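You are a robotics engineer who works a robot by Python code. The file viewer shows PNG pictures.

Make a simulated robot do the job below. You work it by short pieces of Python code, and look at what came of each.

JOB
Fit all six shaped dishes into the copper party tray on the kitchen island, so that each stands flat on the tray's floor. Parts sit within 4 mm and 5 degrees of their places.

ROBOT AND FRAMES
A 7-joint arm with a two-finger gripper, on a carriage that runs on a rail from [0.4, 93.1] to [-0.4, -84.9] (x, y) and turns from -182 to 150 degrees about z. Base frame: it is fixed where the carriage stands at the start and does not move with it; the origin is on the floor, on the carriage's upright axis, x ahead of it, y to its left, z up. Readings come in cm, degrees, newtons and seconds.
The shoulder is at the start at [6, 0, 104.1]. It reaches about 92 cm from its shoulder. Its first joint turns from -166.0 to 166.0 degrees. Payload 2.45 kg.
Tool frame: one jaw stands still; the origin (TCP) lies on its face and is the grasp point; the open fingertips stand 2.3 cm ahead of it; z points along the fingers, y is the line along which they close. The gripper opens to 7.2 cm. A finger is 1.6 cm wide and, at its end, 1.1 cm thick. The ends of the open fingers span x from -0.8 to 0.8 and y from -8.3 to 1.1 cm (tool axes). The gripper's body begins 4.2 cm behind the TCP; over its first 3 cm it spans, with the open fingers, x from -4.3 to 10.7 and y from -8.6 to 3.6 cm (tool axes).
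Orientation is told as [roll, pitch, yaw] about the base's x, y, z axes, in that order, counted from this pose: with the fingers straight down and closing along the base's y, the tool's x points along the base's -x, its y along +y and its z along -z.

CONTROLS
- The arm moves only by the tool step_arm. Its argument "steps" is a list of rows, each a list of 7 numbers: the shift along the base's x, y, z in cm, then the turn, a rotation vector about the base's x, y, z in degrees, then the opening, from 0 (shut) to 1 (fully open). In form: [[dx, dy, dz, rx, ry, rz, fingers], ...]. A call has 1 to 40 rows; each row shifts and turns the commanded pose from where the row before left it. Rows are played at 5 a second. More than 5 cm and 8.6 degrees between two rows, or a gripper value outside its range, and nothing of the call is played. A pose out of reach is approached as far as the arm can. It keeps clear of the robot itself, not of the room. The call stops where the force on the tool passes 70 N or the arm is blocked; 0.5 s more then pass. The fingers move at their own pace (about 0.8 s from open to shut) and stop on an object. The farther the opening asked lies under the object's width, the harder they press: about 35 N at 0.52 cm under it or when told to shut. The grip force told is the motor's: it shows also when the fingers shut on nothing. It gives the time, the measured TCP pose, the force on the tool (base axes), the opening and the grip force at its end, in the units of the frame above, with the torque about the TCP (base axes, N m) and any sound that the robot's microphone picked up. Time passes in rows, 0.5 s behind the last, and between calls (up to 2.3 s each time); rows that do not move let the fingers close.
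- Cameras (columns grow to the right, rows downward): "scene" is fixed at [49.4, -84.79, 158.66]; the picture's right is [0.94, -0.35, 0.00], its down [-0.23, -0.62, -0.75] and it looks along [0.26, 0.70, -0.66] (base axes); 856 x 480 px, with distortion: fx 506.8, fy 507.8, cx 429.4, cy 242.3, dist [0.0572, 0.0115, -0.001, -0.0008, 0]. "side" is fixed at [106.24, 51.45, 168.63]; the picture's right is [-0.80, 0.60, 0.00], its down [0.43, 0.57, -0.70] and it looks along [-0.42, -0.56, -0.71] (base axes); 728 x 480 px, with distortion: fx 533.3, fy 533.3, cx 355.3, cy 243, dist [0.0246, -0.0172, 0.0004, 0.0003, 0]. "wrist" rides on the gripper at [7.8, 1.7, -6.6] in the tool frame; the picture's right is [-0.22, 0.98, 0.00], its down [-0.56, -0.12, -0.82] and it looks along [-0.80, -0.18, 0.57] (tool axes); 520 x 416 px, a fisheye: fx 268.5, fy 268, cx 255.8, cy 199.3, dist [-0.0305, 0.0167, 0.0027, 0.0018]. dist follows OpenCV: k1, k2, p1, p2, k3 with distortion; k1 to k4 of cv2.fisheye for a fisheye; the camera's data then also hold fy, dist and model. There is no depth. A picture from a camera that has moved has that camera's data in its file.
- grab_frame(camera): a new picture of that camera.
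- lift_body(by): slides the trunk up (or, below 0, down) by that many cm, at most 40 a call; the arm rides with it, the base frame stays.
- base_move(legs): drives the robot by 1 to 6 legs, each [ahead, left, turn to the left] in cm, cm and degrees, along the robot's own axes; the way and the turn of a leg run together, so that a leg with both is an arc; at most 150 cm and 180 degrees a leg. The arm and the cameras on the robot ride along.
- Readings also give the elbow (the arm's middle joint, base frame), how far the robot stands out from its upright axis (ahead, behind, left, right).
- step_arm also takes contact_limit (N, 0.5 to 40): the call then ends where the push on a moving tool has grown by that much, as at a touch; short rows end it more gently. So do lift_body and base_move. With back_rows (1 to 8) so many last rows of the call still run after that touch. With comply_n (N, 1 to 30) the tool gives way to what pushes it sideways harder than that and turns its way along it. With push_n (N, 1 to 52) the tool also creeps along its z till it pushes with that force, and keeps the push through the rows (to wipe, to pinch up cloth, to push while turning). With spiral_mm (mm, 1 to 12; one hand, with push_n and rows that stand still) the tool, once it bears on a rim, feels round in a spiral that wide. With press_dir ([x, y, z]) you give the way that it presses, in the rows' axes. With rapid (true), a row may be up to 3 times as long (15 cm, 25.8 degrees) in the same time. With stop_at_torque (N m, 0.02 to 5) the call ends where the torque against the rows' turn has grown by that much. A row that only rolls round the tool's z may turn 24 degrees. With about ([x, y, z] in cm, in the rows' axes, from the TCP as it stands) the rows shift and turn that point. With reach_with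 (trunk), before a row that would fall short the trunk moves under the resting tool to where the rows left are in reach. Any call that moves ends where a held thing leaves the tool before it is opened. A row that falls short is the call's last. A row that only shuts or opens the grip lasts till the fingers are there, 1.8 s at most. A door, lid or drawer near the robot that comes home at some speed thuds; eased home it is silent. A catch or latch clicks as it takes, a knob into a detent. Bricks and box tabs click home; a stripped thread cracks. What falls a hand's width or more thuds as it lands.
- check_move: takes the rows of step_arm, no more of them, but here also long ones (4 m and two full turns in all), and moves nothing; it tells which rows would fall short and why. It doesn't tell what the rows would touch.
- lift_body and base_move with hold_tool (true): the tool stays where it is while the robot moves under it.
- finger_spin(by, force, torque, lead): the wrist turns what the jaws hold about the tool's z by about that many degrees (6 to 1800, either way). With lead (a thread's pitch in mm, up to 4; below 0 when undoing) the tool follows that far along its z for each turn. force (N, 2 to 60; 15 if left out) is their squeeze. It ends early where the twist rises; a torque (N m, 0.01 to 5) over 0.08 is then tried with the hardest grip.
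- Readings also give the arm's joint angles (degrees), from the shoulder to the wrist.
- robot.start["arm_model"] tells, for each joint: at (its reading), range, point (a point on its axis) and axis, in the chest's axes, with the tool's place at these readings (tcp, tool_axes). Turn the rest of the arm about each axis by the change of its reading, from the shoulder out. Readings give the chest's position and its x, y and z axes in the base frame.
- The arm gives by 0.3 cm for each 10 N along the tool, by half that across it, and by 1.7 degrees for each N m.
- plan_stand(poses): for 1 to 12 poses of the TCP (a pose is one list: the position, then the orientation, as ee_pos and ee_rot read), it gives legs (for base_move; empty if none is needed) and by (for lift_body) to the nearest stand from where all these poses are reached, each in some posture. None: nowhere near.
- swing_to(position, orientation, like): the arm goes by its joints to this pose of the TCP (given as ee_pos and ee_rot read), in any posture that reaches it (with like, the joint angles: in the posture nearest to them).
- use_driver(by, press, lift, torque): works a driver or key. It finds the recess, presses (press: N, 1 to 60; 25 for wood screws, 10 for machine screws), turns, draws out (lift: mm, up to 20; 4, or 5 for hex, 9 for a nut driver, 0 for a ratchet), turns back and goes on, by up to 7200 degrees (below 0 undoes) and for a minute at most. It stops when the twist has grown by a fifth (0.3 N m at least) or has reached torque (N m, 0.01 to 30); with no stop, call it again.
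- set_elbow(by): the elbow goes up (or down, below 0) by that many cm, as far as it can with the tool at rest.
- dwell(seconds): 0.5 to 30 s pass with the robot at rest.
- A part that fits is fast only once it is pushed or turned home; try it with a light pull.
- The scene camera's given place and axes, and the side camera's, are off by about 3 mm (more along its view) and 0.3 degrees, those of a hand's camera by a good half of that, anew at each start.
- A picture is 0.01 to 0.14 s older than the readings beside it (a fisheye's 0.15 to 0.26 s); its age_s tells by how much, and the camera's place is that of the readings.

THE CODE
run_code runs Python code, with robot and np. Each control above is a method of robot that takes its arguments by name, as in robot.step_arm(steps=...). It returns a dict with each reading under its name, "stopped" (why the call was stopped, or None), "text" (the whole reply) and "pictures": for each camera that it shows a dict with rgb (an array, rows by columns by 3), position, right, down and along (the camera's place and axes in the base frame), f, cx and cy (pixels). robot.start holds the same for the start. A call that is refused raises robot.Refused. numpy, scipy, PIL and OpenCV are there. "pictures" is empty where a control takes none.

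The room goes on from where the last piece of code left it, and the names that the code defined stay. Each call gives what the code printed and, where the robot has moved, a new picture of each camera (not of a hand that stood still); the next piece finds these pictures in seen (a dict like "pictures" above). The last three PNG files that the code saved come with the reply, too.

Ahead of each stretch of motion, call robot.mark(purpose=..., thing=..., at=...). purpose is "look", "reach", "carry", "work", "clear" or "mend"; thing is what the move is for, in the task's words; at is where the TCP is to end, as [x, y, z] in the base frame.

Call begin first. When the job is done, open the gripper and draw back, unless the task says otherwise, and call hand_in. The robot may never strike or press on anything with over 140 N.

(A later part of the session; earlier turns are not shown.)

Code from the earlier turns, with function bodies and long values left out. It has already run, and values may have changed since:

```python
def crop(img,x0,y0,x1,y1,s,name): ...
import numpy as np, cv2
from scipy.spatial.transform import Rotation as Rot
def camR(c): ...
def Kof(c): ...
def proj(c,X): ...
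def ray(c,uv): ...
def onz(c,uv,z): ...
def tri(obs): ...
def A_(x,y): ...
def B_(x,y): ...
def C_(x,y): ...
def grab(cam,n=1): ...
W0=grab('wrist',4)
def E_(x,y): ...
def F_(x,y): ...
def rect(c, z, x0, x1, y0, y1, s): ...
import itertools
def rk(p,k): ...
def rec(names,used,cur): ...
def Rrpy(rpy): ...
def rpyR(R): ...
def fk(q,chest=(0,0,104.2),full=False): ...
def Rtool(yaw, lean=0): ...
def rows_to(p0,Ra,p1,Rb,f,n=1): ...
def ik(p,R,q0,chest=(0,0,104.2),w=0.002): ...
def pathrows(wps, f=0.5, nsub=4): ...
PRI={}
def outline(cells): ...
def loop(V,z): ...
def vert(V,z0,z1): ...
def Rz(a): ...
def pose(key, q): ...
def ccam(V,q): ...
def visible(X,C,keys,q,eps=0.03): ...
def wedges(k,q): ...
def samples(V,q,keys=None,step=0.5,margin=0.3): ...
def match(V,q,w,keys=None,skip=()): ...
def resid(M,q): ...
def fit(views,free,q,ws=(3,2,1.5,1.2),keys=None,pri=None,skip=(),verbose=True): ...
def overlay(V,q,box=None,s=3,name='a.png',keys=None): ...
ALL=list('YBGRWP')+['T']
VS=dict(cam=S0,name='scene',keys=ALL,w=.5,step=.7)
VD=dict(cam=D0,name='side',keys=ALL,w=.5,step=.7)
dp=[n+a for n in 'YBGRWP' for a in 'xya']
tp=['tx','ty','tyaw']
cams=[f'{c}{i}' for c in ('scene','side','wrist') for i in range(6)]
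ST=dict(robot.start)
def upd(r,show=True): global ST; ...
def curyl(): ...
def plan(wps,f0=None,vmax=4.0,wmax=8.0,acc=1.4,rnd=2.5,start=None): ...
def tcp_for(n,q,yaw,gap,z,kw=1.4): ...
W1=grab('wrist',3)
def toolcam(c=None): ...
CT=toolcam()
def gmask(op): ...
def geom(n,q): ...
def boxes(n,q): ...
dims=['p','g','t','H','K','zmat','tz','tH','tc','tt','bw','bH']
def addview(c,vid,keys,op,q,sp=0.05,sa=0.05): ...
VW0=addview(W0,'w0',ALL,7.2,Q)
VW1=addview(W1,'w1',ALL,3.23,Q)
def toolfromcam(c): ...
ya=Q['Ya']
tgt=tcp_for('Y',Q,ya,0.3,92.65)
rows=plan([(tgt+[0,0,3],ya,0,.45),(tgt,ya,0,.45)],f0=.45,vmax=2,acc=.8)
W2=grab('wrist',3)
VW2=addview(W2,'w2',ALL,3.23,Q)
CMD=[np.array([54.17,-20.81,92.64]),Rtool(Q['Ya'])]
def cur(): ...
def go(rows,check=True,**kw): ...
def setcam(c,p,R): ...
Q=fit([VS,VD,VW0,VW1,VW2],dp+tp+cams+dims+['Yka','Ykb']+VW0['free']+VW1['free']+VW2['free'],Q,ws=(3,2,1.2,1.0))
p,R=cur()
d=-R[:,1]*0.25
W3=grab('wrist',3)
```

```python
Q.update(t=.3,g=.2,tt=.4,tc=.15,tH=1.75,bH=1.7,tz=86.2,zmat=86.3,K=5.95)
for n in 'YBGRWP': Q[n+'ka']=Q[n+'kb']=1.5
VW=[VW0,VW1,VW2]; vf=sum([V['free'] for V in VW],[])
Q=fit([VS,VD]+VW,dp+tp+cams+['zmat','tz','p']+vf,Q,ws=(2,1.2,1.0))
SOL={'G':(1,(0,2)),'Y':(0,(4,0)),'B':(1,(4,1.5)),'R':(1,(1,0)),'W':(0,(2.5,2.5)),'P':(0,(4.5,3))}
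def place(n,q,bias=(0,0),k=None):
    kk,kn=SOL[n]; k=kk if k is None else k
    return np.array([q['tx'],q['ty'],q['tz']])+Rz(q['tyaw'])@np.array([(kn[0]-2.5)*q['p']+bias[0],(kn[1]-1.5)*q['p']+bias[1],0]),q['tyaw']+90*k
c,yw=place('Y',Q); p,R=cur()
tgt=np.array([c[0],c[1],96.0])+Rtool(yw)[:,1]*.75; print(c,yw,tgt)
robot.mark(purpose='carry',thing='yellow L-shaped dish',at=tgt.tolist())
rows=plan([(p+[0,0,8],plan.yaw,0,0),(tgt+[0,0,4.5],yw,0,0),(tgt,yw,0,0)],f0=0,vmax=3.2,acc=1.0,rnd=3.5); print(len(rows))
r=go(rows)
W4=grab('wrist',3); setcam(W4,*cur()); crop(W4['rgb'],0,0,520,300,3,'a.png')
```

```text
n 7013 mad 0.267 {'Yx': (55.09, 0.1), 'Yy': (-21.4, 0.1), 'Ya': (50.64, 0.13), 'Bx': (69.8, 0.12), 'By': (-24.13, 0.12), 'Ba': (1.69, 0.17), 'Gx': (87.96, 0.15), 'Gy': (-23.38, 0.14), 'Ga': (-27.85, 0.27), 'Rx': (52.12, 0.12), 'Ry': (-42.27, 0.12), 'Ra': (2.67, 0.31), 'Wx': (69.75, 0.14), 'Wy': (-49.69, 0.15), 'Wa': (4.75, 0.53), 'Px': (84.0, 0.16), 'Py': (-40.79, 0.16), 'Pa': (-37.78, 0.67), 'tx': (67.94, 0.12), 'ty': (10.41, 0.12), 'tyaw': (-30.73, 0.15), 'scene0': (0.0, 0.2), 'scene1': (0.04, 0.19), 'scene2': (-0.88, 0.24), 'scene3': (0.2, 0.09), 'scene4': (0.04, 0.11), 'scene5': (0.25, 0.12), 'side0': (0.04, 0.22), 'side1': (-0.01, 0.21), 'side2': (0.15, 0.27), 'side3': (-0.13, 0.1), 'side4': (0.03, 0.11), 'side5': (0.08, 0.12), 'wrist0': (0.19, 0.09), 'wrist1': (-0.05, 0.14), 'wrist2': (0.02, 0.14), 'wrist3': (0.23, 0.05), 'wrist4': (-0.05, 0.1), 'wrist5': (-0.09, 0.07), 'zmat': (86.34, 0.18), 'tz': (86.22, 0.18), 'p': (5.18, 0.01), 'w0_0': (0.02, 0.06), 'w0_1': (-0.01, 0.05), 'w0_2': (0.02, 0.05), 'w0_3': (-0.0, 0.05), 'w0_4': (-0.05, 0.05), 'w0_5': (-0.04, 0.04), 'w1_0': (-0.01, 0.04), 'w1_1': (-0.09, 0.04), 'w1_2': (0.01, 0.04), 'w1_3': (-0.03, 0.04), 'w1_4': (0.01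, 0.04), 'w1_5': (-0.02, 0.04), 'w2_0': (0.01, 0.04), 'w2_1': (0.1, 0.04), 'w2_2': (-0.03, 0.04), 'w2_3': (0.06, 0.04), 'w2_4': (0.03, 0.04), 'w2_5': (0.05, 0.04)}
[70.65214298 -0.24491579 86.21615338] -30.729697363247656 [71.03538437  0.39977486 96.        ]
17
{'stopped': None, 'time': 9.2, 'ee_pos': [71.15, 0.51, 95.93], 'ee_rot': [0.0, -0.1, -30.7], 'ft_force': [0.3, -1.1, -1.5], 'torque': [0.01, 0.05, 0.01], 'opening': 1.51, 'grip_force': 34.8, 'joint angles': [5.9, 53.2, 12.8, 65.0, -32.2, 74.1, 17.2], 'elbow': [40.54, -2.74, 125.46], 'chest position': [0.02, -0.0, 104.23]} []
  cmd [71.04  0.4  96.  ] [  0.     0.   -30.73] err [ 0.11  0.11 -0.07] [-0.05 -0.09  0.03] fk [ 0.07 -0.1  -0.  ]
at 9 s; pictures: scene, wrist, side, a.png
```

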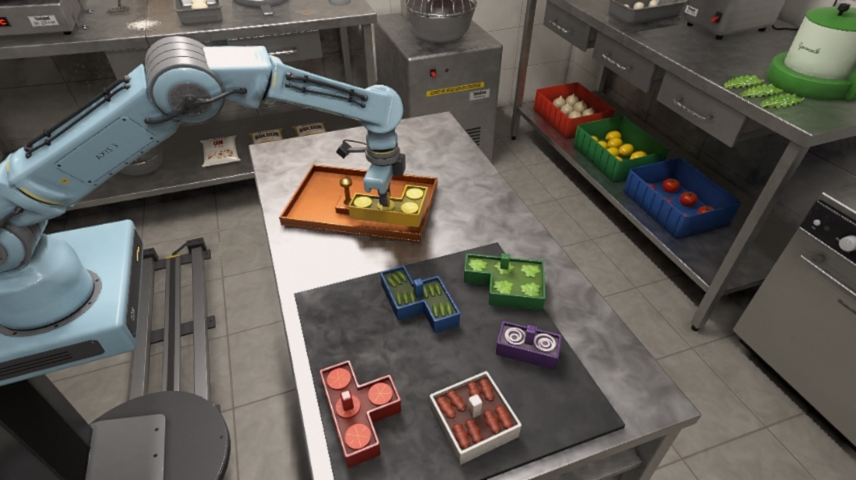

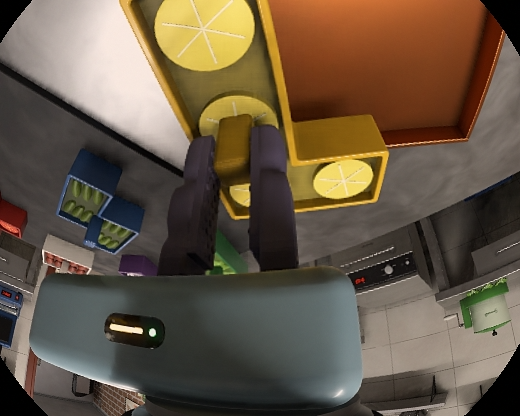

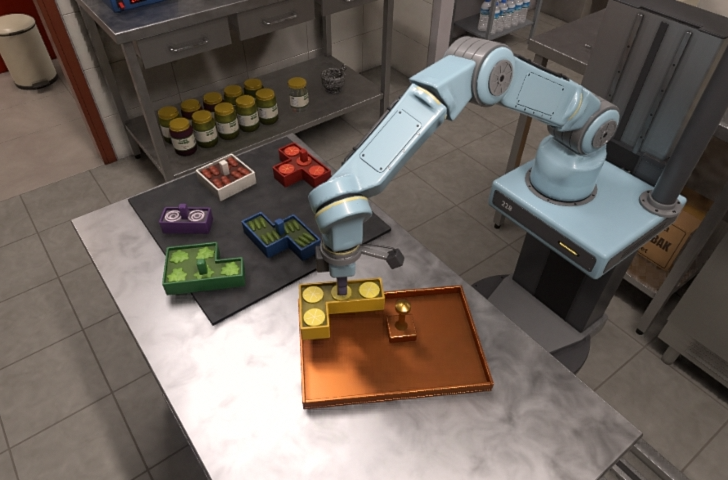

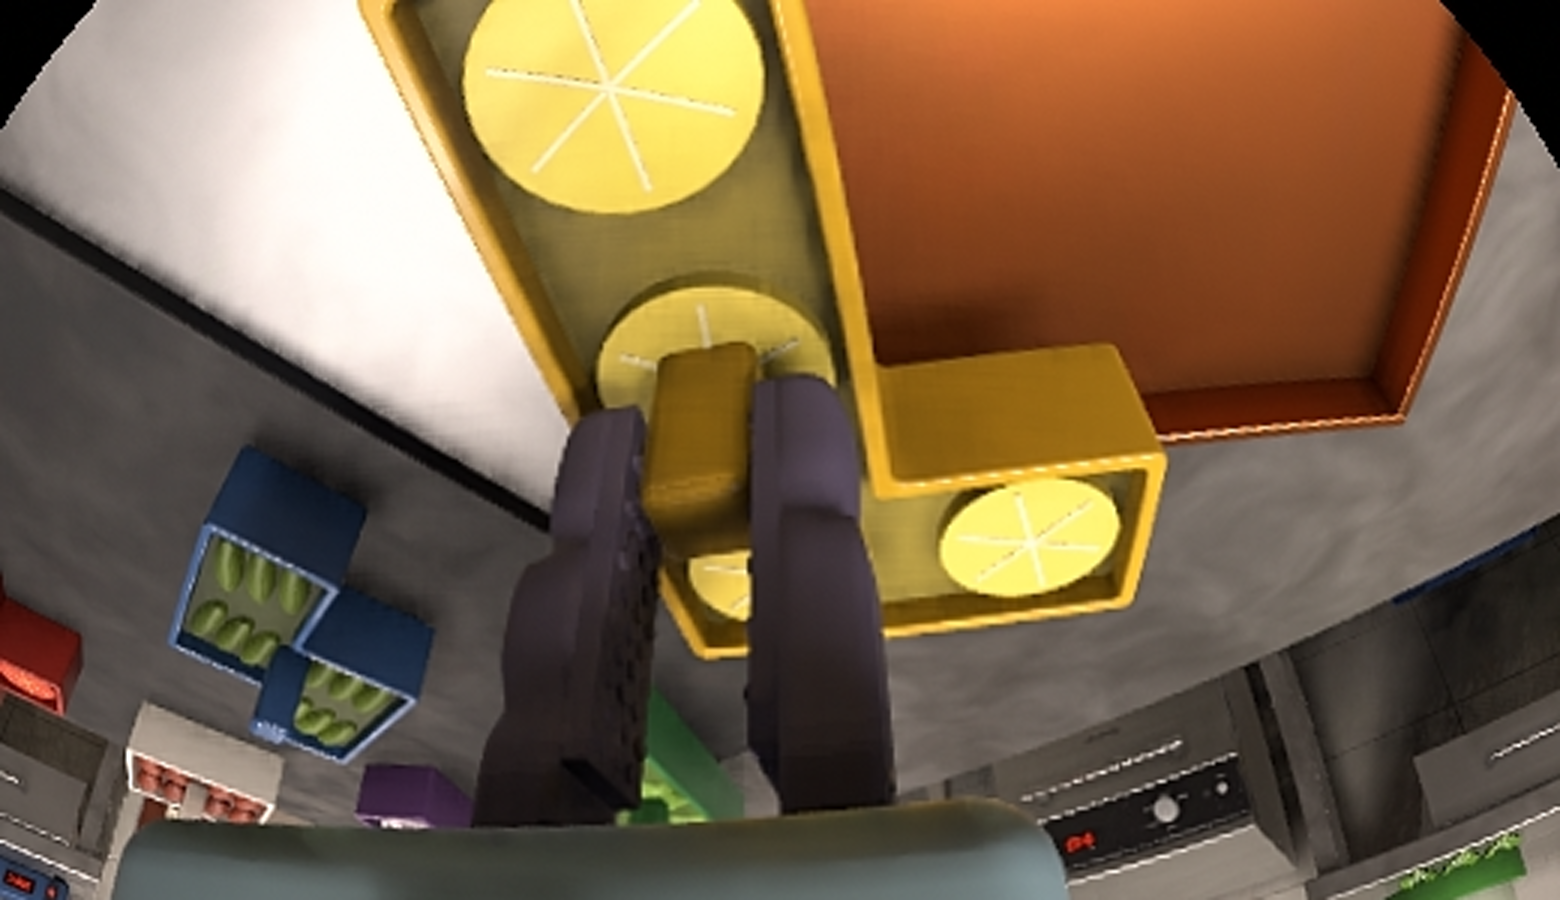

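```python
def addheld(key,q,pos,yaw):
    q[key+'x'],q[key+'y'],q[key+'z']=pos; q[key+'a']=yaw; q[key+'rx']=q[key+'ry']=0.
    PRI[key+'rx']=PRI[key+'ry']=(0,.5)
    return [key+a for a in ('x','y','z','a','rx','ry')]
p,R=cur()
hf=addheld('Yh',Q,p-R[:,1]*.75+[0,0,Q['zmat']-92.64],-30.7)
VW4=addview(W4,'w4',['Yh','T','B','R','W','P','G'],1.51,Q,sp=.07)
S4=grab('scene',4); D4=grab('side',4)
def polymask(c,polys):
    m=np.zeros(c['rgb'].shape[:2],np.uint8)
    for P_ in polys: cv2.fillPoly(m,[np.array(P_,np.int32)],1)
    return m>0
def armmask(c):
    # rough silhouette of hand and arm in a fixed camera
    p,R=cur(); m=np.zeros(c['rgb'].shape[:2],np.uint8); op=ST['opening']
    for lo,hi in (((-.9,-op-1.8,-4.5),(.9,1.7,2.3)),((-2.8,-8.8,-8.5),(2.8,3.8,-4.1)),((-4.4,-4.4,-24),(4.4,4.4,-7)),((3,-1,-11),(11.5,4.5,-4.2))):
        X=np.array(list(itertools.product(*zip(lo,hi))))@R.T+p
        cv2.fillConvexPoly(m,cv2.convexHull(proj(c,X).round().astype(np.int32)),1)
    pts=fk(ST['joint angles'],ST['chest position'],True)[2]
    for a,b in ((1,3),(3,5)):
        for t in np.linspace(0,1,15):
            X=pts[a]*(1-t)+pts[b]*t; uv=proj(c,X)[0]; cv2.circle(m,tuple(int(v) for v in uv),int(c['f']*7/np.linalg.norm(X-c['position'])),1,-1)
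    return cv2.dilate(m,np.ones((3,3),np.uint8))>0
VS4=dict(cam=S4,name='scene',keys=['Yh','T'],w=.5,step=.7,mask=armmask(S4)); VD4=dict(cam=D4,name='side',keys=['Yh','T'],w=.5,step=.7,mask=armmask(D4))
Q=fit([VW4,VS4,VD4],hf+VW4['free'],Q,ws=(3,2,1.2,1.0))
VW=[VW0,VW1,VW2,VW4]; vf=sum([V['free'] for V in VW],[])
Q=fit([VS,VD,VS4,VD4]+VW,dp+tp+cams+['zmat','tz','p']+vf+hf,Q,ws=(1.5,1.0),verbose=False)
Q=fit([VS,VD,VS4,VD4]+VW,dp+tp+cams+dims+vf+hf,Q,ws=(1.0,.8))
overlay(VW4,Q,(0,0,520,300),3,'a.png'); overlay(VD4,Q,(285,265,505,415),6,'b.png'); overlay(VS4,Q,(270,150,450,260),7,'c.png')
```

```text
n 1736 mad 0.273 {'Yhx': (70.75, 0.03), 'Yhy': (-0.35, 0.03), 'Yhz': (89.9, 0.03), 'Yha': (-31.23, 0.12), 'Yhrx': (-0.1, 0.23), 'Yhry': (0.05, 0.17), 'w4_0': (-0.06, 0.03), 'w4_1': (0.23, 0.02), 'w4_2': (-0.06, 0.02), 'w4_3': (0.01, 0.04), 'w4_4': (0.03, 0.03), 'w4_5': (-0.07, 0.03)}
n 8514 mad 0.233 {'Yx': (55.14, 0.06), 'Yy': (-21.36, 0.06), 'Ya': (50.69, 0.1), 'Bx': (69.9, 0.06), 'By': (-24.08, 0.06), 'Ba': (1.75, 0.13), 'Gx': (88.05, 0.09), 'Gy': (-23.3, 0.07), 'Ga': (-27.77, 0.26), 'Rx': (52.17, 0.07), 'Ry': (-42.27, 0.08), 'Ra': (2.92, 0.29), 'Wx': (69.89, 0.08), 'Wy': (-49.68, 0.09), 'Wa': (4.96, 0.37), 'Px': (84.13, 0.09), 'Py': (-40.74, 0.09), 'Pa': (-37.51, 0.62), 'tx': (67.93, 0.08), 'ty': (10.47, 0.08), 'tyaw': (-30.6, 0.11), 'scene0': (0.08, 0.17), 'scene1': (-0.03, 0.18), 'scene2': (-0.92, 0.2), 'scene3': (0.26, 0.09), 'scene4': (0.07, 0.09), 'scene5': (0.35, 0.1), 'side0': (0.1, 0.19), 'side1': (-0.03, 0.19), 'side2': (0.2, 0.22), 'side3': (-0.04, 0.1), 'side4': (0.07, 0.1), 'side5': (0.17, 0.1), 'wrist0': (0.2, 0.06), 'wrist1': (-0.06, 0.14), 'wrist2': (0.09, 0.11), 'wrist3': (0.18, 0.04), 'wrist4': (-0.07, 0.07), 'wrist5': (-0.04, 0.06), 'p': (5.2, 0.01), 'g':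 (0.16, 0.01), 't': (0.34, 0.01), 'H': (3.27, 0.01), 'K': (5.94, 0.02), 'zmat': (86.18, 0.17), 'tz': (86.08, 0.17), 'tH': (1.76, 0.02), 'tc': (0.09, 0.03), 'tt': (0.43, 0.02), 'bw': (4.81, 0.05), 'bH': (1.66, 0.04), 'w0_0': (0.02, 0.05), 'w0_1': (-0.04, 0.04), 'w0_2': (0.01, 0.05), 'w0_3': (0.01, 0.04), 'w0_4': (-0.05, 0.04), 'w0_5': (-0.03, 0.04), 'w1_0': (-0.02, 0.04), 'w1_1': (-0.12, 0.04), 'w1_2': (0.04, 0.04), 'w1_3': (-0.05, 0.04), 'w1_4': (-0.0, 0.04), 'w1_5': (-0.03, 0.04), 'w2_0': (0.01, 0.04), 'w2_1': (0.05, 0.04), 'w2_2': (0.0, 0.04), 'w2_3': (0.06, 0.04), 'w2_4': (0.03, 0.04), 'w2_5': (0.04, 0.04), 'w4_0': (0.01, 0.06), 'w4_1': (0.14, 0.05), 'w4_2': (-0.06, 0.06), 'w4_3': (0.01, 0.04), 'w4_4': (0.01, 0.04), 'w4_5': (0.01, 0.04), 'Yhx': (70.82, 0.07), 'Yhy': (-0.32, 0.07), 'Yhz': (89.72, 0.17), 'Yha': (-31.06, 0.14), 'Yhrx': (-0.12, 0.2), 'Yhry': (-0.01, 0.15)}
at 9 s; pictures: a.png, b.png, c.png
```

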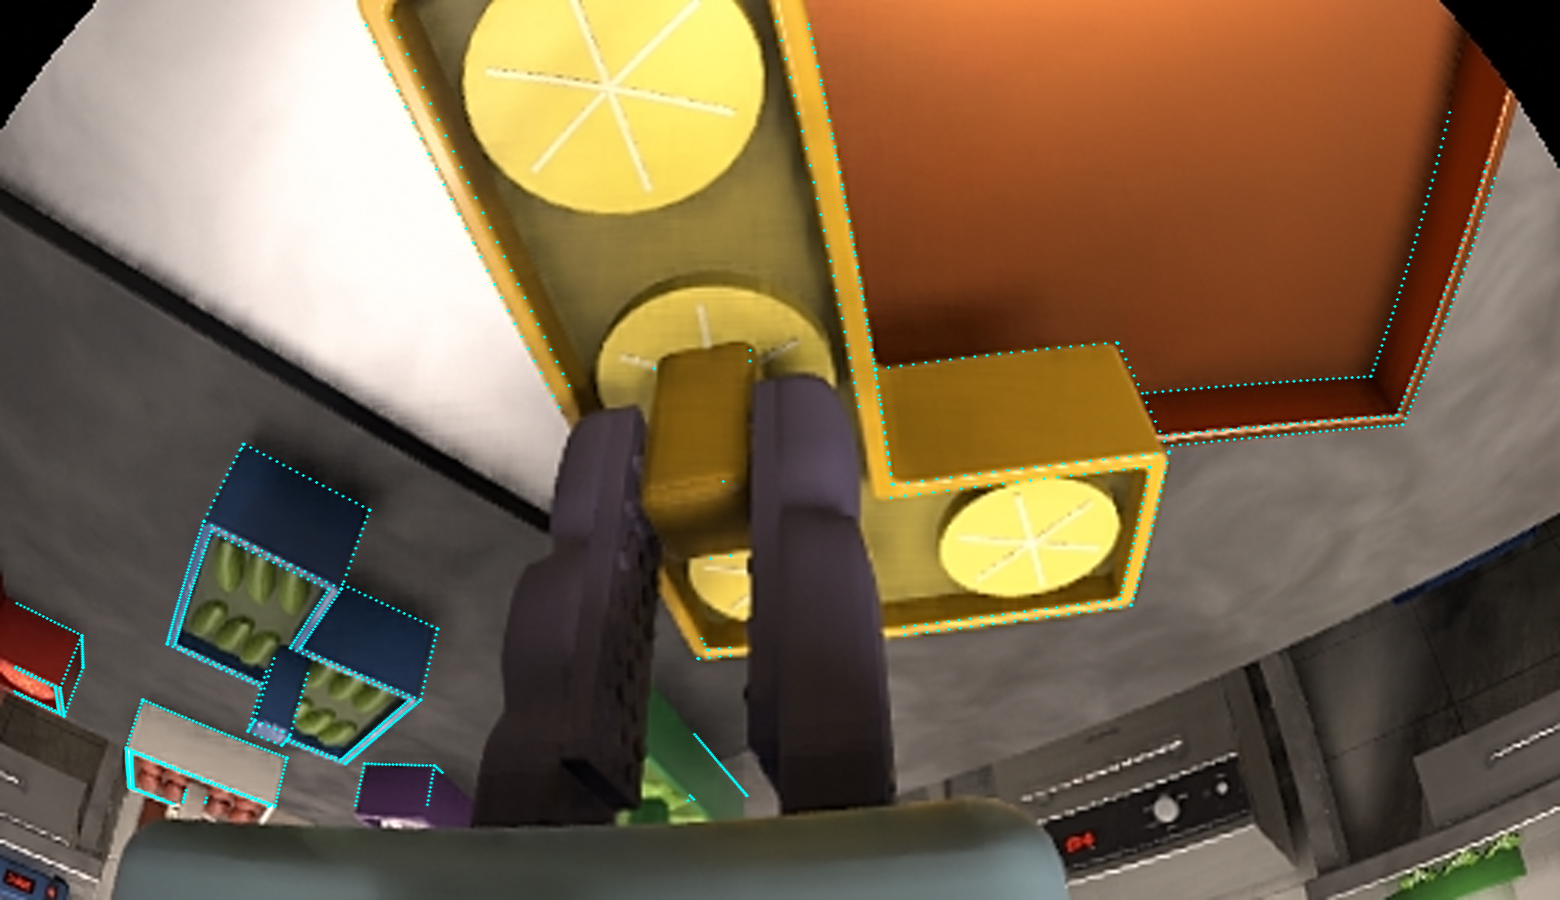

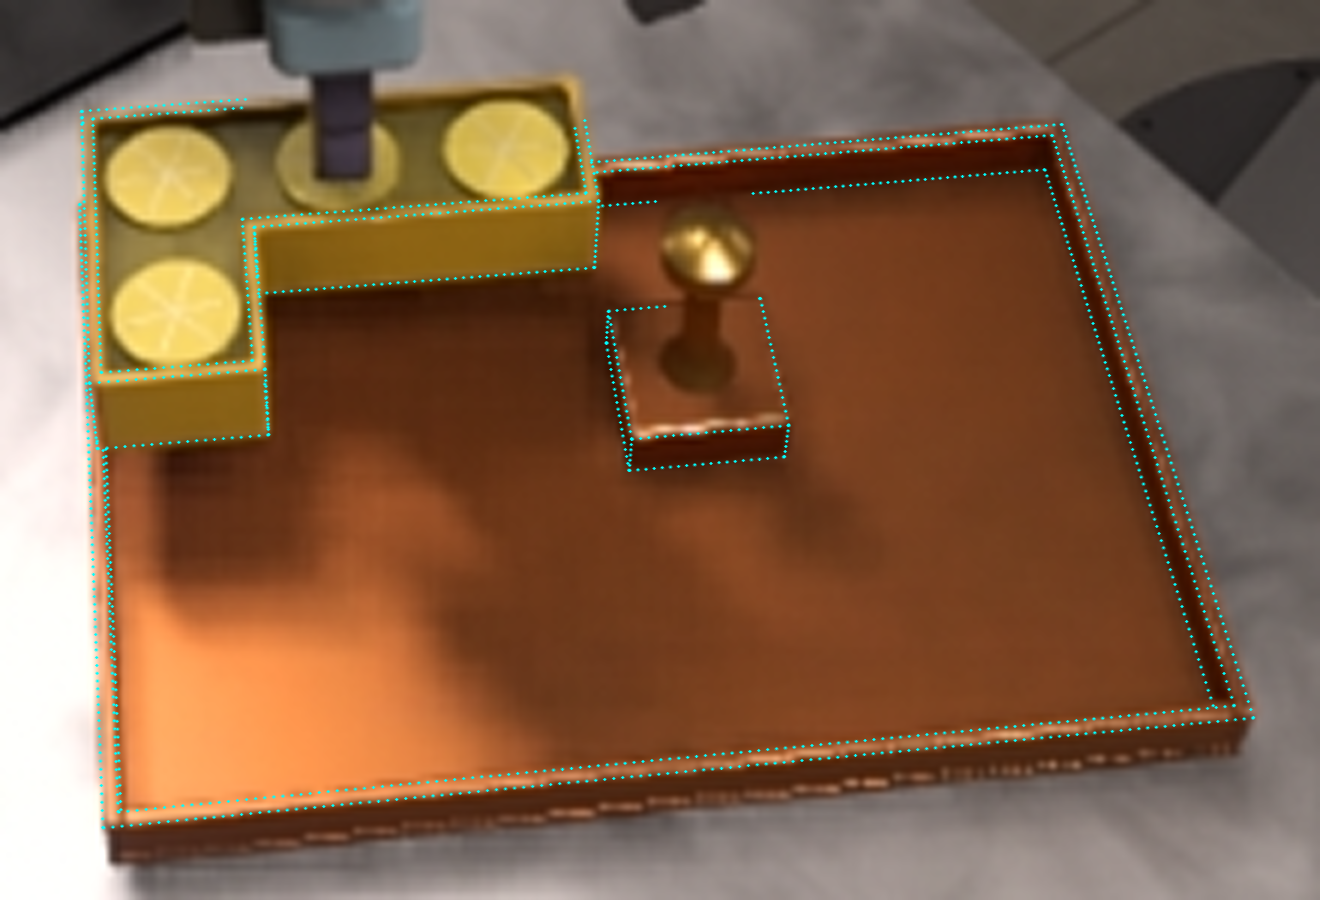

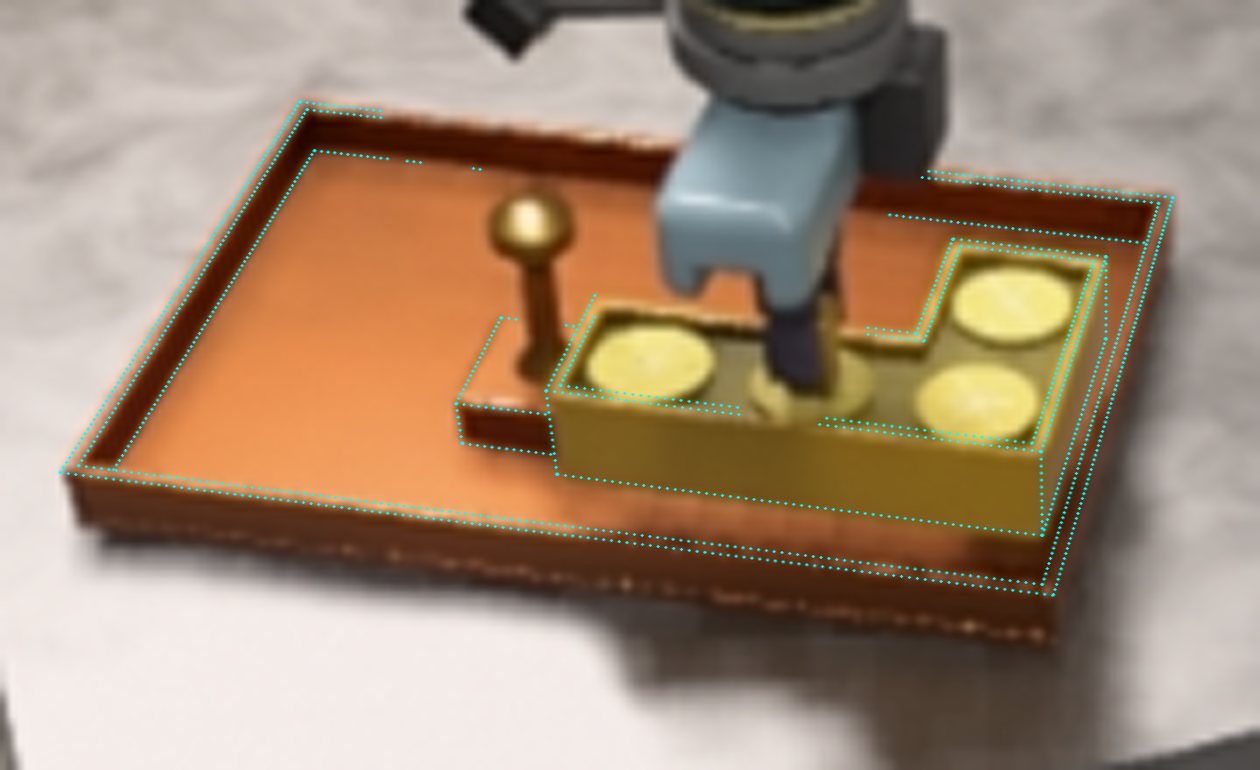

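```python
def offs(key,q,bias=(0,0),k=None):
    n=key[0]; c,yw=place(n,q,bias,k); Rh,th=pose(key,q); e=(th-c)@Rz(q['tyaw'])
    print(key,'off u,v,z',e.round(3),'yaw',round((q[key+'a']-yw+180)%360-180,2),'tilt',round(q.get(key+'rx',0),2),round(q.get(key+'ry',0),2)); return e
def correct(key,q,h,bias=(0,0),k=None,tilt=False):
    n=key[0]; c,yw=place(n,q,bias,k); Rh,th=pose(key,q); p,R=cur()
    D=Rz(yw)@Rh.T if tilt else Rz(yw-q[key+'a'])
    return c+[0,0,h]+D@(p-th),D@R
def lin(p,R,p1,R1,n,f):
    return [[*map(float,(p1-p)/n),*map(float,Rot.from_matrix(R1@R.T).as_rotvec(degrees=True)/n),f]]*n
offs('Yh',Q)
p,R=cur(); p1,R1=correct('Yh',Q,2.5); p2,R2=correct('Yh',Q,0.6)
robot.mark(purpose='carry',thing='yellow L-shaped dish',at=p2.tolist())
rows=lin(p,R,p1,R1,3,0)+lin(p1,R1,p2,R2,7,0)
r=go(rows,contact_limit=4)
def held_view(n,vid,keys,prev,prevpose,sp=.07,fixed=True):
    """new pictures with a held dish; prev: key of its last fit, prevpose: the tool pose then"""
    global Q
    c=grab('wrist',3); setcam(c,*cur()); p,R=cur(); key=n+'h'+vid
    Rh,th=pose(prev,Q); D=R@prevpose[1].T; th=p+D@(th-prevpose[0]); Rh=D@Rh
    hf=addheld(key,Q,th,np.degrees(np.arctan2(Rh[1,0],Rh[0,0])))
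    V=addview(c,vid,[key]+keys,ST['opening'],Q,sp=sp); Vs=[V]
    if fixed:
        for nm in ('scene','side'):
            c=grab(nm,4); Vs.append(dict(cam=c,name=nm,keys=[key]+[k for k in keys if k=='T' or len(k)>1],w=.5,step=.7,mask=armmask(c)))
    Q=fit(Vs,hf+V['free'],Q,ws=(3,2,1.2,1.0))
    return key,Vs,hf
key,V5,hf5=held_view('Y','5',['T','B','R','W','P','G'],'Yh',(p,R)); offs(key,Q)
overlay(V5[0],Q,(0,0,520,300),3,'a.png'); overlay(V5[2],Q,(285,265,505,415),6,'b.png'); overlay(V5[1],Q,(270,150,450,260),7,'c.png')
```

```text
Yh off u,v,z [ 0.19  -0.017  3.646] yaw -0.46 tilt -0.12 -0.01
{'stopped': None, 'time': 11.6, 'ee_pos': [70.84, 0.5, 92.83], 'ee_rot': [-0.1, 0.0, -30.2], 'ft_force': [0.6, -0.3, -1.8], 'torque': [0.04, 0.03, -0.01], 'opening': 1.51, 'grip_force': 35.1, 'joint angles': [6.7, 55.1, 14.5, 67.0, -33.1, 69.9, 19.8], 'elbow': [41.15, -3.19, 124.61], 'chest position': [0.01, -0.0, 104.16]} []
  cmd [70.88  0.51 92.95] [  0.     0.   -30.27] err [-0.04 -0.01 -0.12] [-0.09  0.05  0.07] fk [ 0.02 -0.04 -0.02]
n 1553 mad 0.22 {'Yh5x': (70.59, 0.03), 'Yh5y': (-0.15, 0.03), 'Yh5z': (86.53, 0.02), 'Yh5a': (-30.46, 0.11), 'Yh5rx': (-0.01, 0.2), 'Yh5ry': (0.12, 0.14), '5_0': (-0.01, 0.03), '5_1': (0.01, 0.02), '5_2': (-0.03, 0.02), '5_3': (0.0, 0.04), '5_4': (0.03, 0.03), '5_5': (-0.01, 0.03)}
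Yh5 off u,v,z [-0.096  0.012  0.457] yaw 0.14 tilt -0.01 0.12
at 12 s; pictures: scene, wrist, side, a.png, b.png, c.png
```

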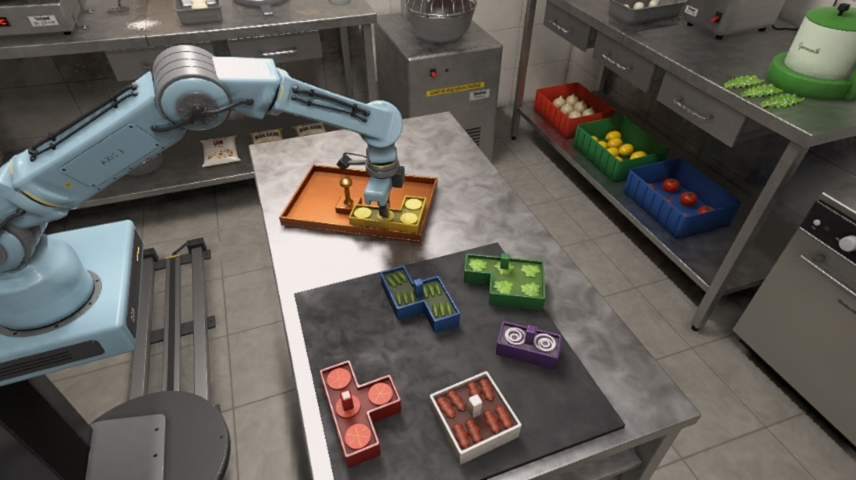

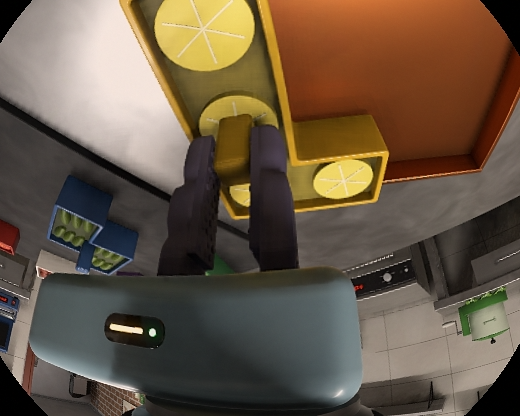

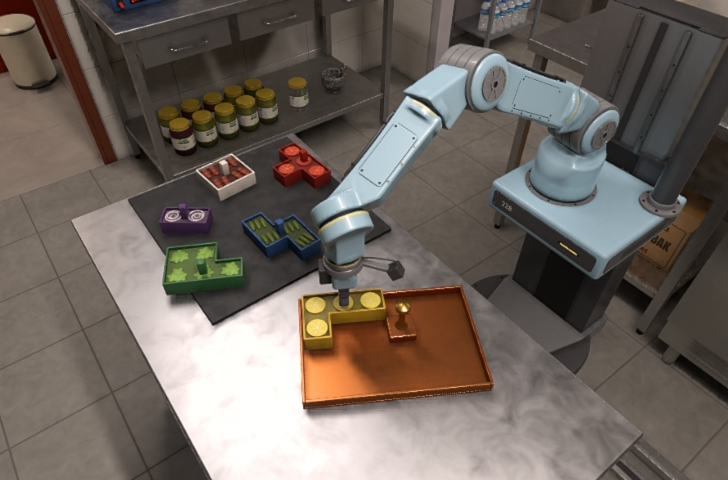

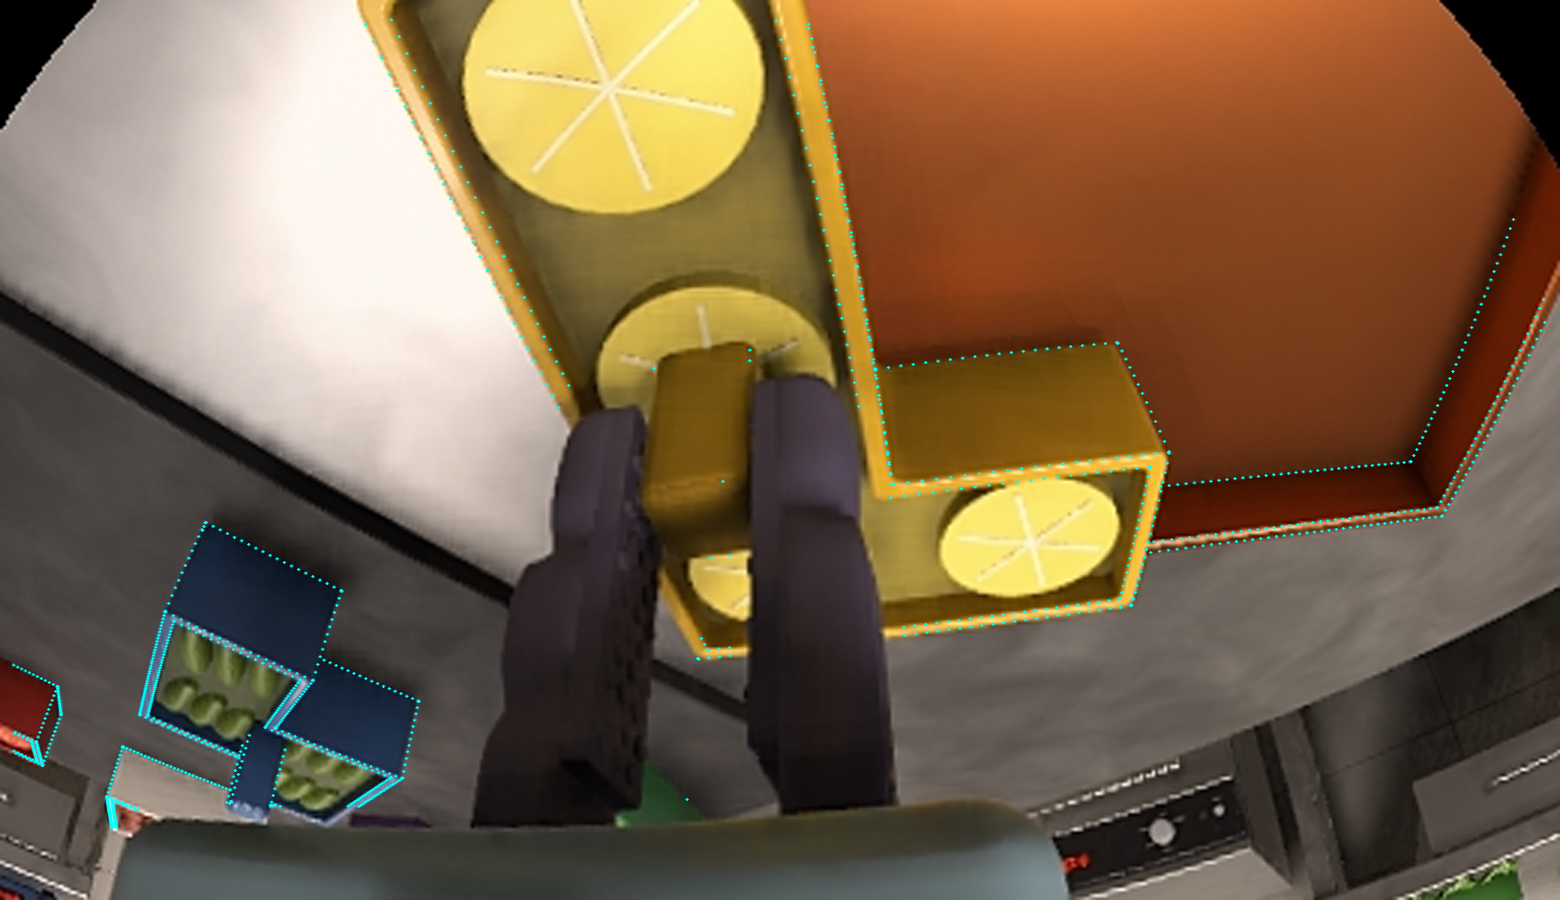

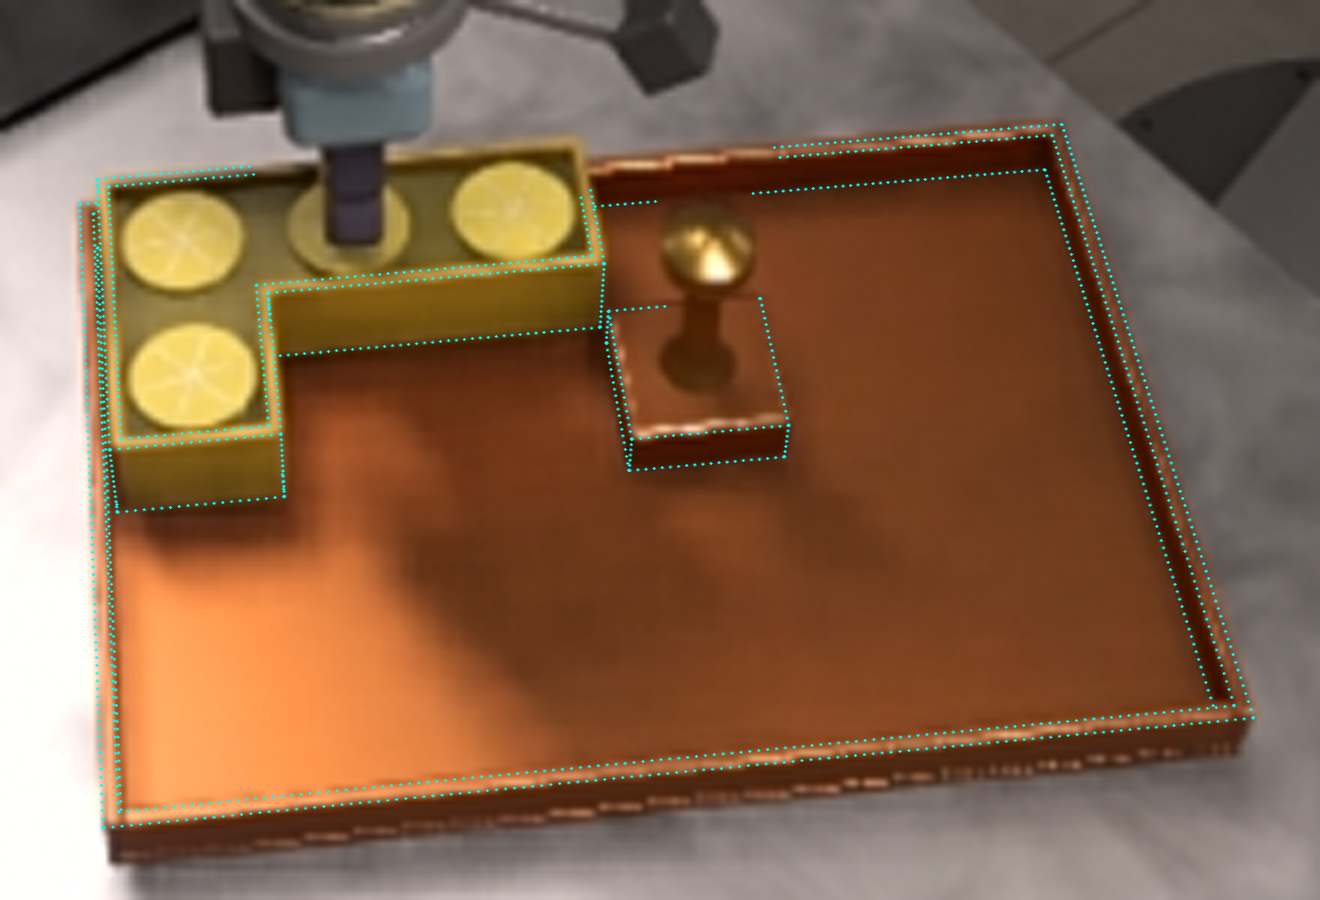

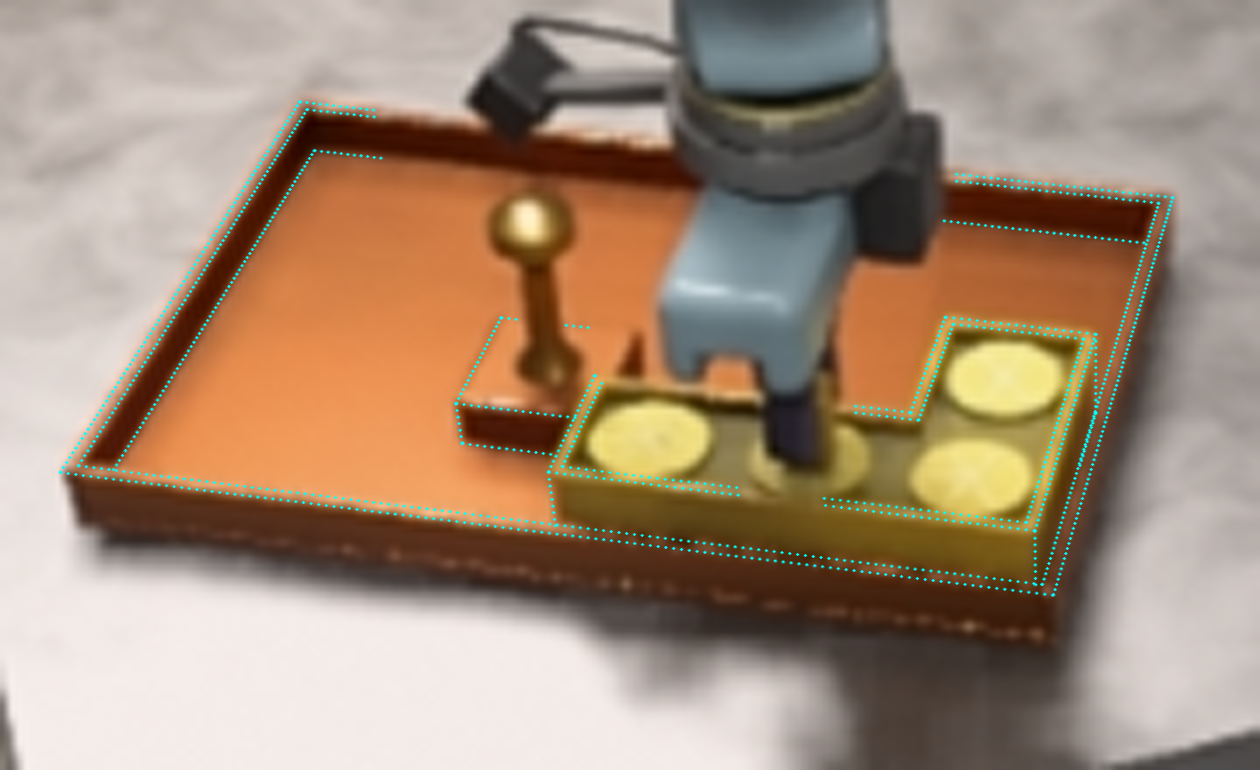

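```python
p,R=cur(); p1,R1=correct(key,Q,0.25,bias=(.06,-.06)); p2=p1+[0,0,-.6]
robot.mark(purpose='carry',thing='yellow L-shaped dish',at=(p1+[0,0,-.25]).tolist())
r=go(lin(p,R,p1,R1,2,0)+lin(p1,R1,p2,R1,6,0),contact_limit=3.5)
key6,V6,hf6=held_view('Y','6',['T','B','R','W','P','G'],key,(p,R)); offs(key6,Q)
```

```text
{'stopped': "stopped in row 7: the force on the tool changed by as much as was asked; the commanded pose now lies on the row's line, as far along as the tool got", 'time': 13.5, 'ee_pos': [71.07, 0.31, 92.66], 'ee_rot': [0.0, -0.2, -30.2], 'ft_force': [0.4, 0.2, -0.7], 'torque': [0.04, -0.05, -0.04], 'opening': 1.51, 'grip_force': 35.2, 'joint angles': [6.7, 55.5, 14.4, 66.8, -33.0, 69.5, 19.8], 'elbow': [41.2, -3.4, 124.13], 'chest position': [0.0, -0.0, 104.16]} []
time: 13.5
ee_pos: [71.07, 0.31, 92.66]
ee_rot: [0.0, -0.2, -30.2]
ft_force: [0.4, 0.2, -0.7]
torque: [0.04, -0.05, -0.04]
opening: 1.51
grip_force: 35.2
joint angles: [6.7, 55.5, 14.4, 66.8, -33.0, 69.5, 19.8]
elbow: [41.2, -3.4, 124.13]
joints allow a turn about the tool's z of: [240.0, -200.0]
trunk travel left (down, up): [-52.4, 6.6]
robot x, y, heading: [-0.13, 0.36, 0.1]
stands out: [76.2, 22.8, 114.2, 105.9]
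chest position: [0.0, -0.0, 104.16]
chest axes: [[1.0, 0.0, 0.0], [0.0, 1.0, 0.0], [0.0, 0.0, 1.0]]
stopped in row 7: the force on the tool changed by as much as was asked; the commanded pose now lies on the row's line, as far along as the tool got
  cmd [71.07  0.31 92.66] [  0.   -0.2 -30.2] err [0. 0. 0.] [0. 0. 0.] fk [-0.05  0.08 -0.08]
n 1505 mad 0.225 {'Yh6x': (70.72, 0.03), 'Yh6y': (-0.3, 0.03), 'Yh6z': (86.11, 0.02), 'Yh6a': (-30.41, 0.11), 'Yh6rx': (-0.06, 0.2), 'Yh6ry': (-0.0, 0.14), '6_0': (-0.01, 0.03), '6_1': (-0.14, 0.02), '6_2': (-0.03, 0.02), '6_3': (-0.03, 0.04), '6_4': (0.03, 0.03), '6_5': (-0.02, 0.03)}
Yh6 off u,v,z [ 0.098 -0.05   0.035] yaw 0.19 tilt -0.06 -0.0
at 13 s; pictures: scene, wrist, side
```

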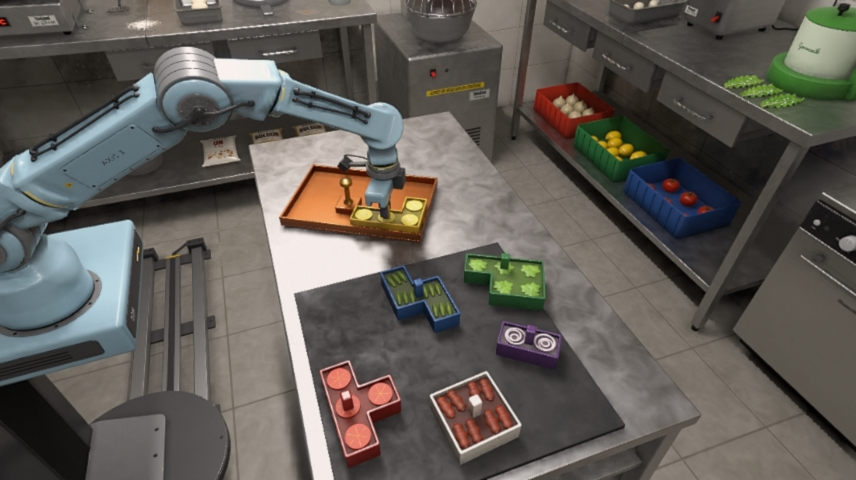

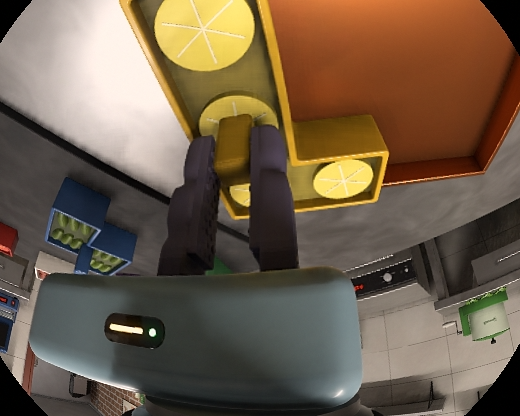

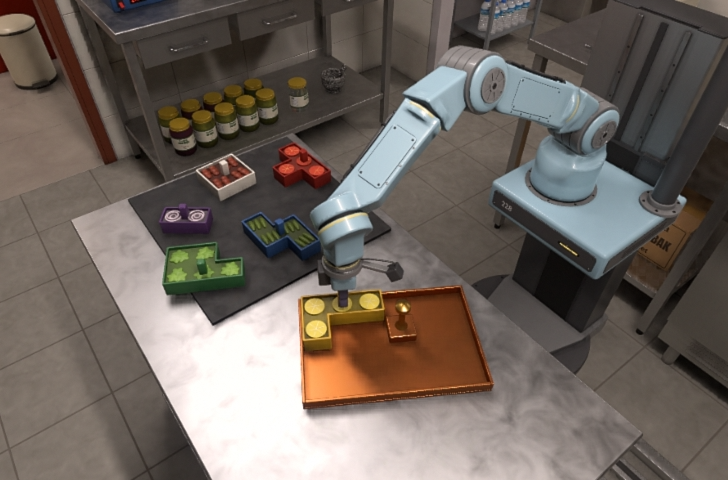

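```python
CMD[0]=np.array([p1[0],p1[1],92.55]); CMD[1]=R1.copy(); setcam(V6[0]['cam'],*cur())
import re
def go(rows,check=True,**kw):
    if check:
        c=robot.check_move(steps=rows)['text']
        if 'every row' not in c: print('CHECK:',c); raise RuntimeError('reach')
    r=upd(robot.step_arm(steps=rows,**kw)); n=len(rows)
    m=re.search(r'row (\d+)',r['stopped']) if r['stopped'] else None
    if m: n=int(m.group(1))-1
    for w in rows[:n]: CMD[0]=CMD[0]+w[:3]; CMD[1]=Rot.from_rotvec(w[3:6],degrees=True).as_matrix()@CMD[1]
    if m:
        w=np.array(rows[n][:3]); pm=(np.array(r['ee_pos'])+fk(r['joint angles'],r['chest position'])[0])/2
        if np.linalg.norm(w)>0: w/=np.linalg.norm(w); CMD[0]=CMD[0]+w*((pm-CMD[0])@w)
    y=rpyR(CMD[1])[2]; plan.yaw=y+360*round((plan.pend-y)/360)
    print('  cmd',CMD[0].round(2),rpyR(CMD[1]).round(2),'err',(r['ee_pos']-CMD[0]).round(2),Rot.from_matrix(Rrpy(r['ee_rot'])@CMD[1].T).as_rotvec(degrees=True).round(2),'fk',(fk(r['joint angles'],r['chest position'])[0]-CMD[0]).round(2))
    return r
def settle(n,key):
    for a in 'xya': Q[n+'1'+a]=Q[key+a]
settle('Y',key6)
def release(thing,up=5.5,f=.42):
    p,R=cur(); d=R[:,1]*.3
    robot.mark(purpose='clear',thing=thing,at=(p+d+[0,0,up]).tolist())
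    return [[0,0,0,0,0,0,f],[*map(float,d+[0,0,.1]),0,0,0,f]],(p+d+[0,0,.1],R)
rows,st=release('yellow L-shaped dish')
r=go(rows+[[0,0,1.2,0,0,0,.42],[0,0,2.4,0,0,0,.42]])
ya=Q['Ba']; tgt=tcp_for('B',Q,ya,0.4,97.0,1.5); p,R=cur()
robot.mark(purpose='reach',thing='blue S-shaped dish',at=tgt.tolist())
r=go(plan([(p+[0,0,3],plan.yaw,0,.42),(tgt+[0,0,2.3],ya,0,.42),(tgt,ya,0,.42)],f0=.42))
W7=grab('wrist',3); setcam(W7,*cur())
MAT=list('BGRWP')
V7=addview(W7,'7',MAT+['T','Y1'],ST['opening'],Q,sp=.08)
Q=fit([V7],V7['free'],Q,ws=(3,2,1.2,1))
S7=grab('scene',4); D7=grab('side',4)
F7=[dict(cam=c,name=nm,keys=['Y1','T'],w=.5,step=.7,mask=armmask(c)) for c,nm in ((S7,'scene'),(D7,'side'))]
Q=fit(F7,['Y1x','Y1y','Y1a'],Q,ws=(1.5,1)); offs('Y1',Q)
overlay(V7,Q,(0,0,520,300),3,'a.png'); overlay(F7[1],Q,(285,265,505,415),6,'b.png')
```

```text
{'stopped': None, 'time': 15.0, 'ee_pos': [71.16, 0.7, 96.2], 'ee_rot': [0.0, -0.1, -30.2], 'ft_force': [0.1, 0.1, -1.2], 'torque': [0.0, 0.03, 0.01], 'opening': 3.04, 'grip_force': 0.1, 'joint angles': [6.2, 53.0, 14.1, 65.0, -33.5, 74.6, 17.5], 'elbow': [40.5, -2.96, 125.65], 'chest position': [0.1, -0.07, 104.14]} []
  cmd [71.13  0.63 96.25] [  0.     0.   -30.41] err [ 0.03  0.07 -0.05] [-0.05 -0.09  0.21] fk [ 0.02 -0.05  0.02]
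{'stopped': None, 'time': 17.5, 'ee_pos': [69.97, -22.91, 97.17], 'ee_rot': [0.0, 0.0, 1.6], 'ft_force': [-0.5, 0.7, -0.4], 'torque': [0.01, 0.02, 0.02], 'opening': 3.04, 'grip_force': 0.1, 'joint angles': [27.4, 58.3, 19.4, 52.8, -41.8, 84.6, -37.2], 'elbow': [39.08, -15.21, 122.05], 'chest position': [0.01, -0.07, 103.98]} []
  cmd [ 69.87 -22.93  97.  ] [0.   0.   1.75] err [0.1  0.02 0.17] [ 0.    0.   -0.15] fk [ 0.09 -0.07  0.11]
n 594 mad 0.275 {'7_0': (0.05, 0.03), '7_1': (0.09, 0.02), '7_2': (0.04, 0.02), '7_3': (-0.02, 0.04), '7_4': (0.02, 0.04), '7_5': (-0.02, 0.02)}
n 598 mad 0.223 {'Y1x': (70.65, 0.06), 'Y1y': (-0.33, 0.06), 'Y1a': (-30.27, 0.59)}
Y1 off u,v,z [ 0.05  -0.115  0.   ] yaw 0.33 tilt 0 0
at 18 s; pictures: scene, wrist, side, a.png, b.png
```

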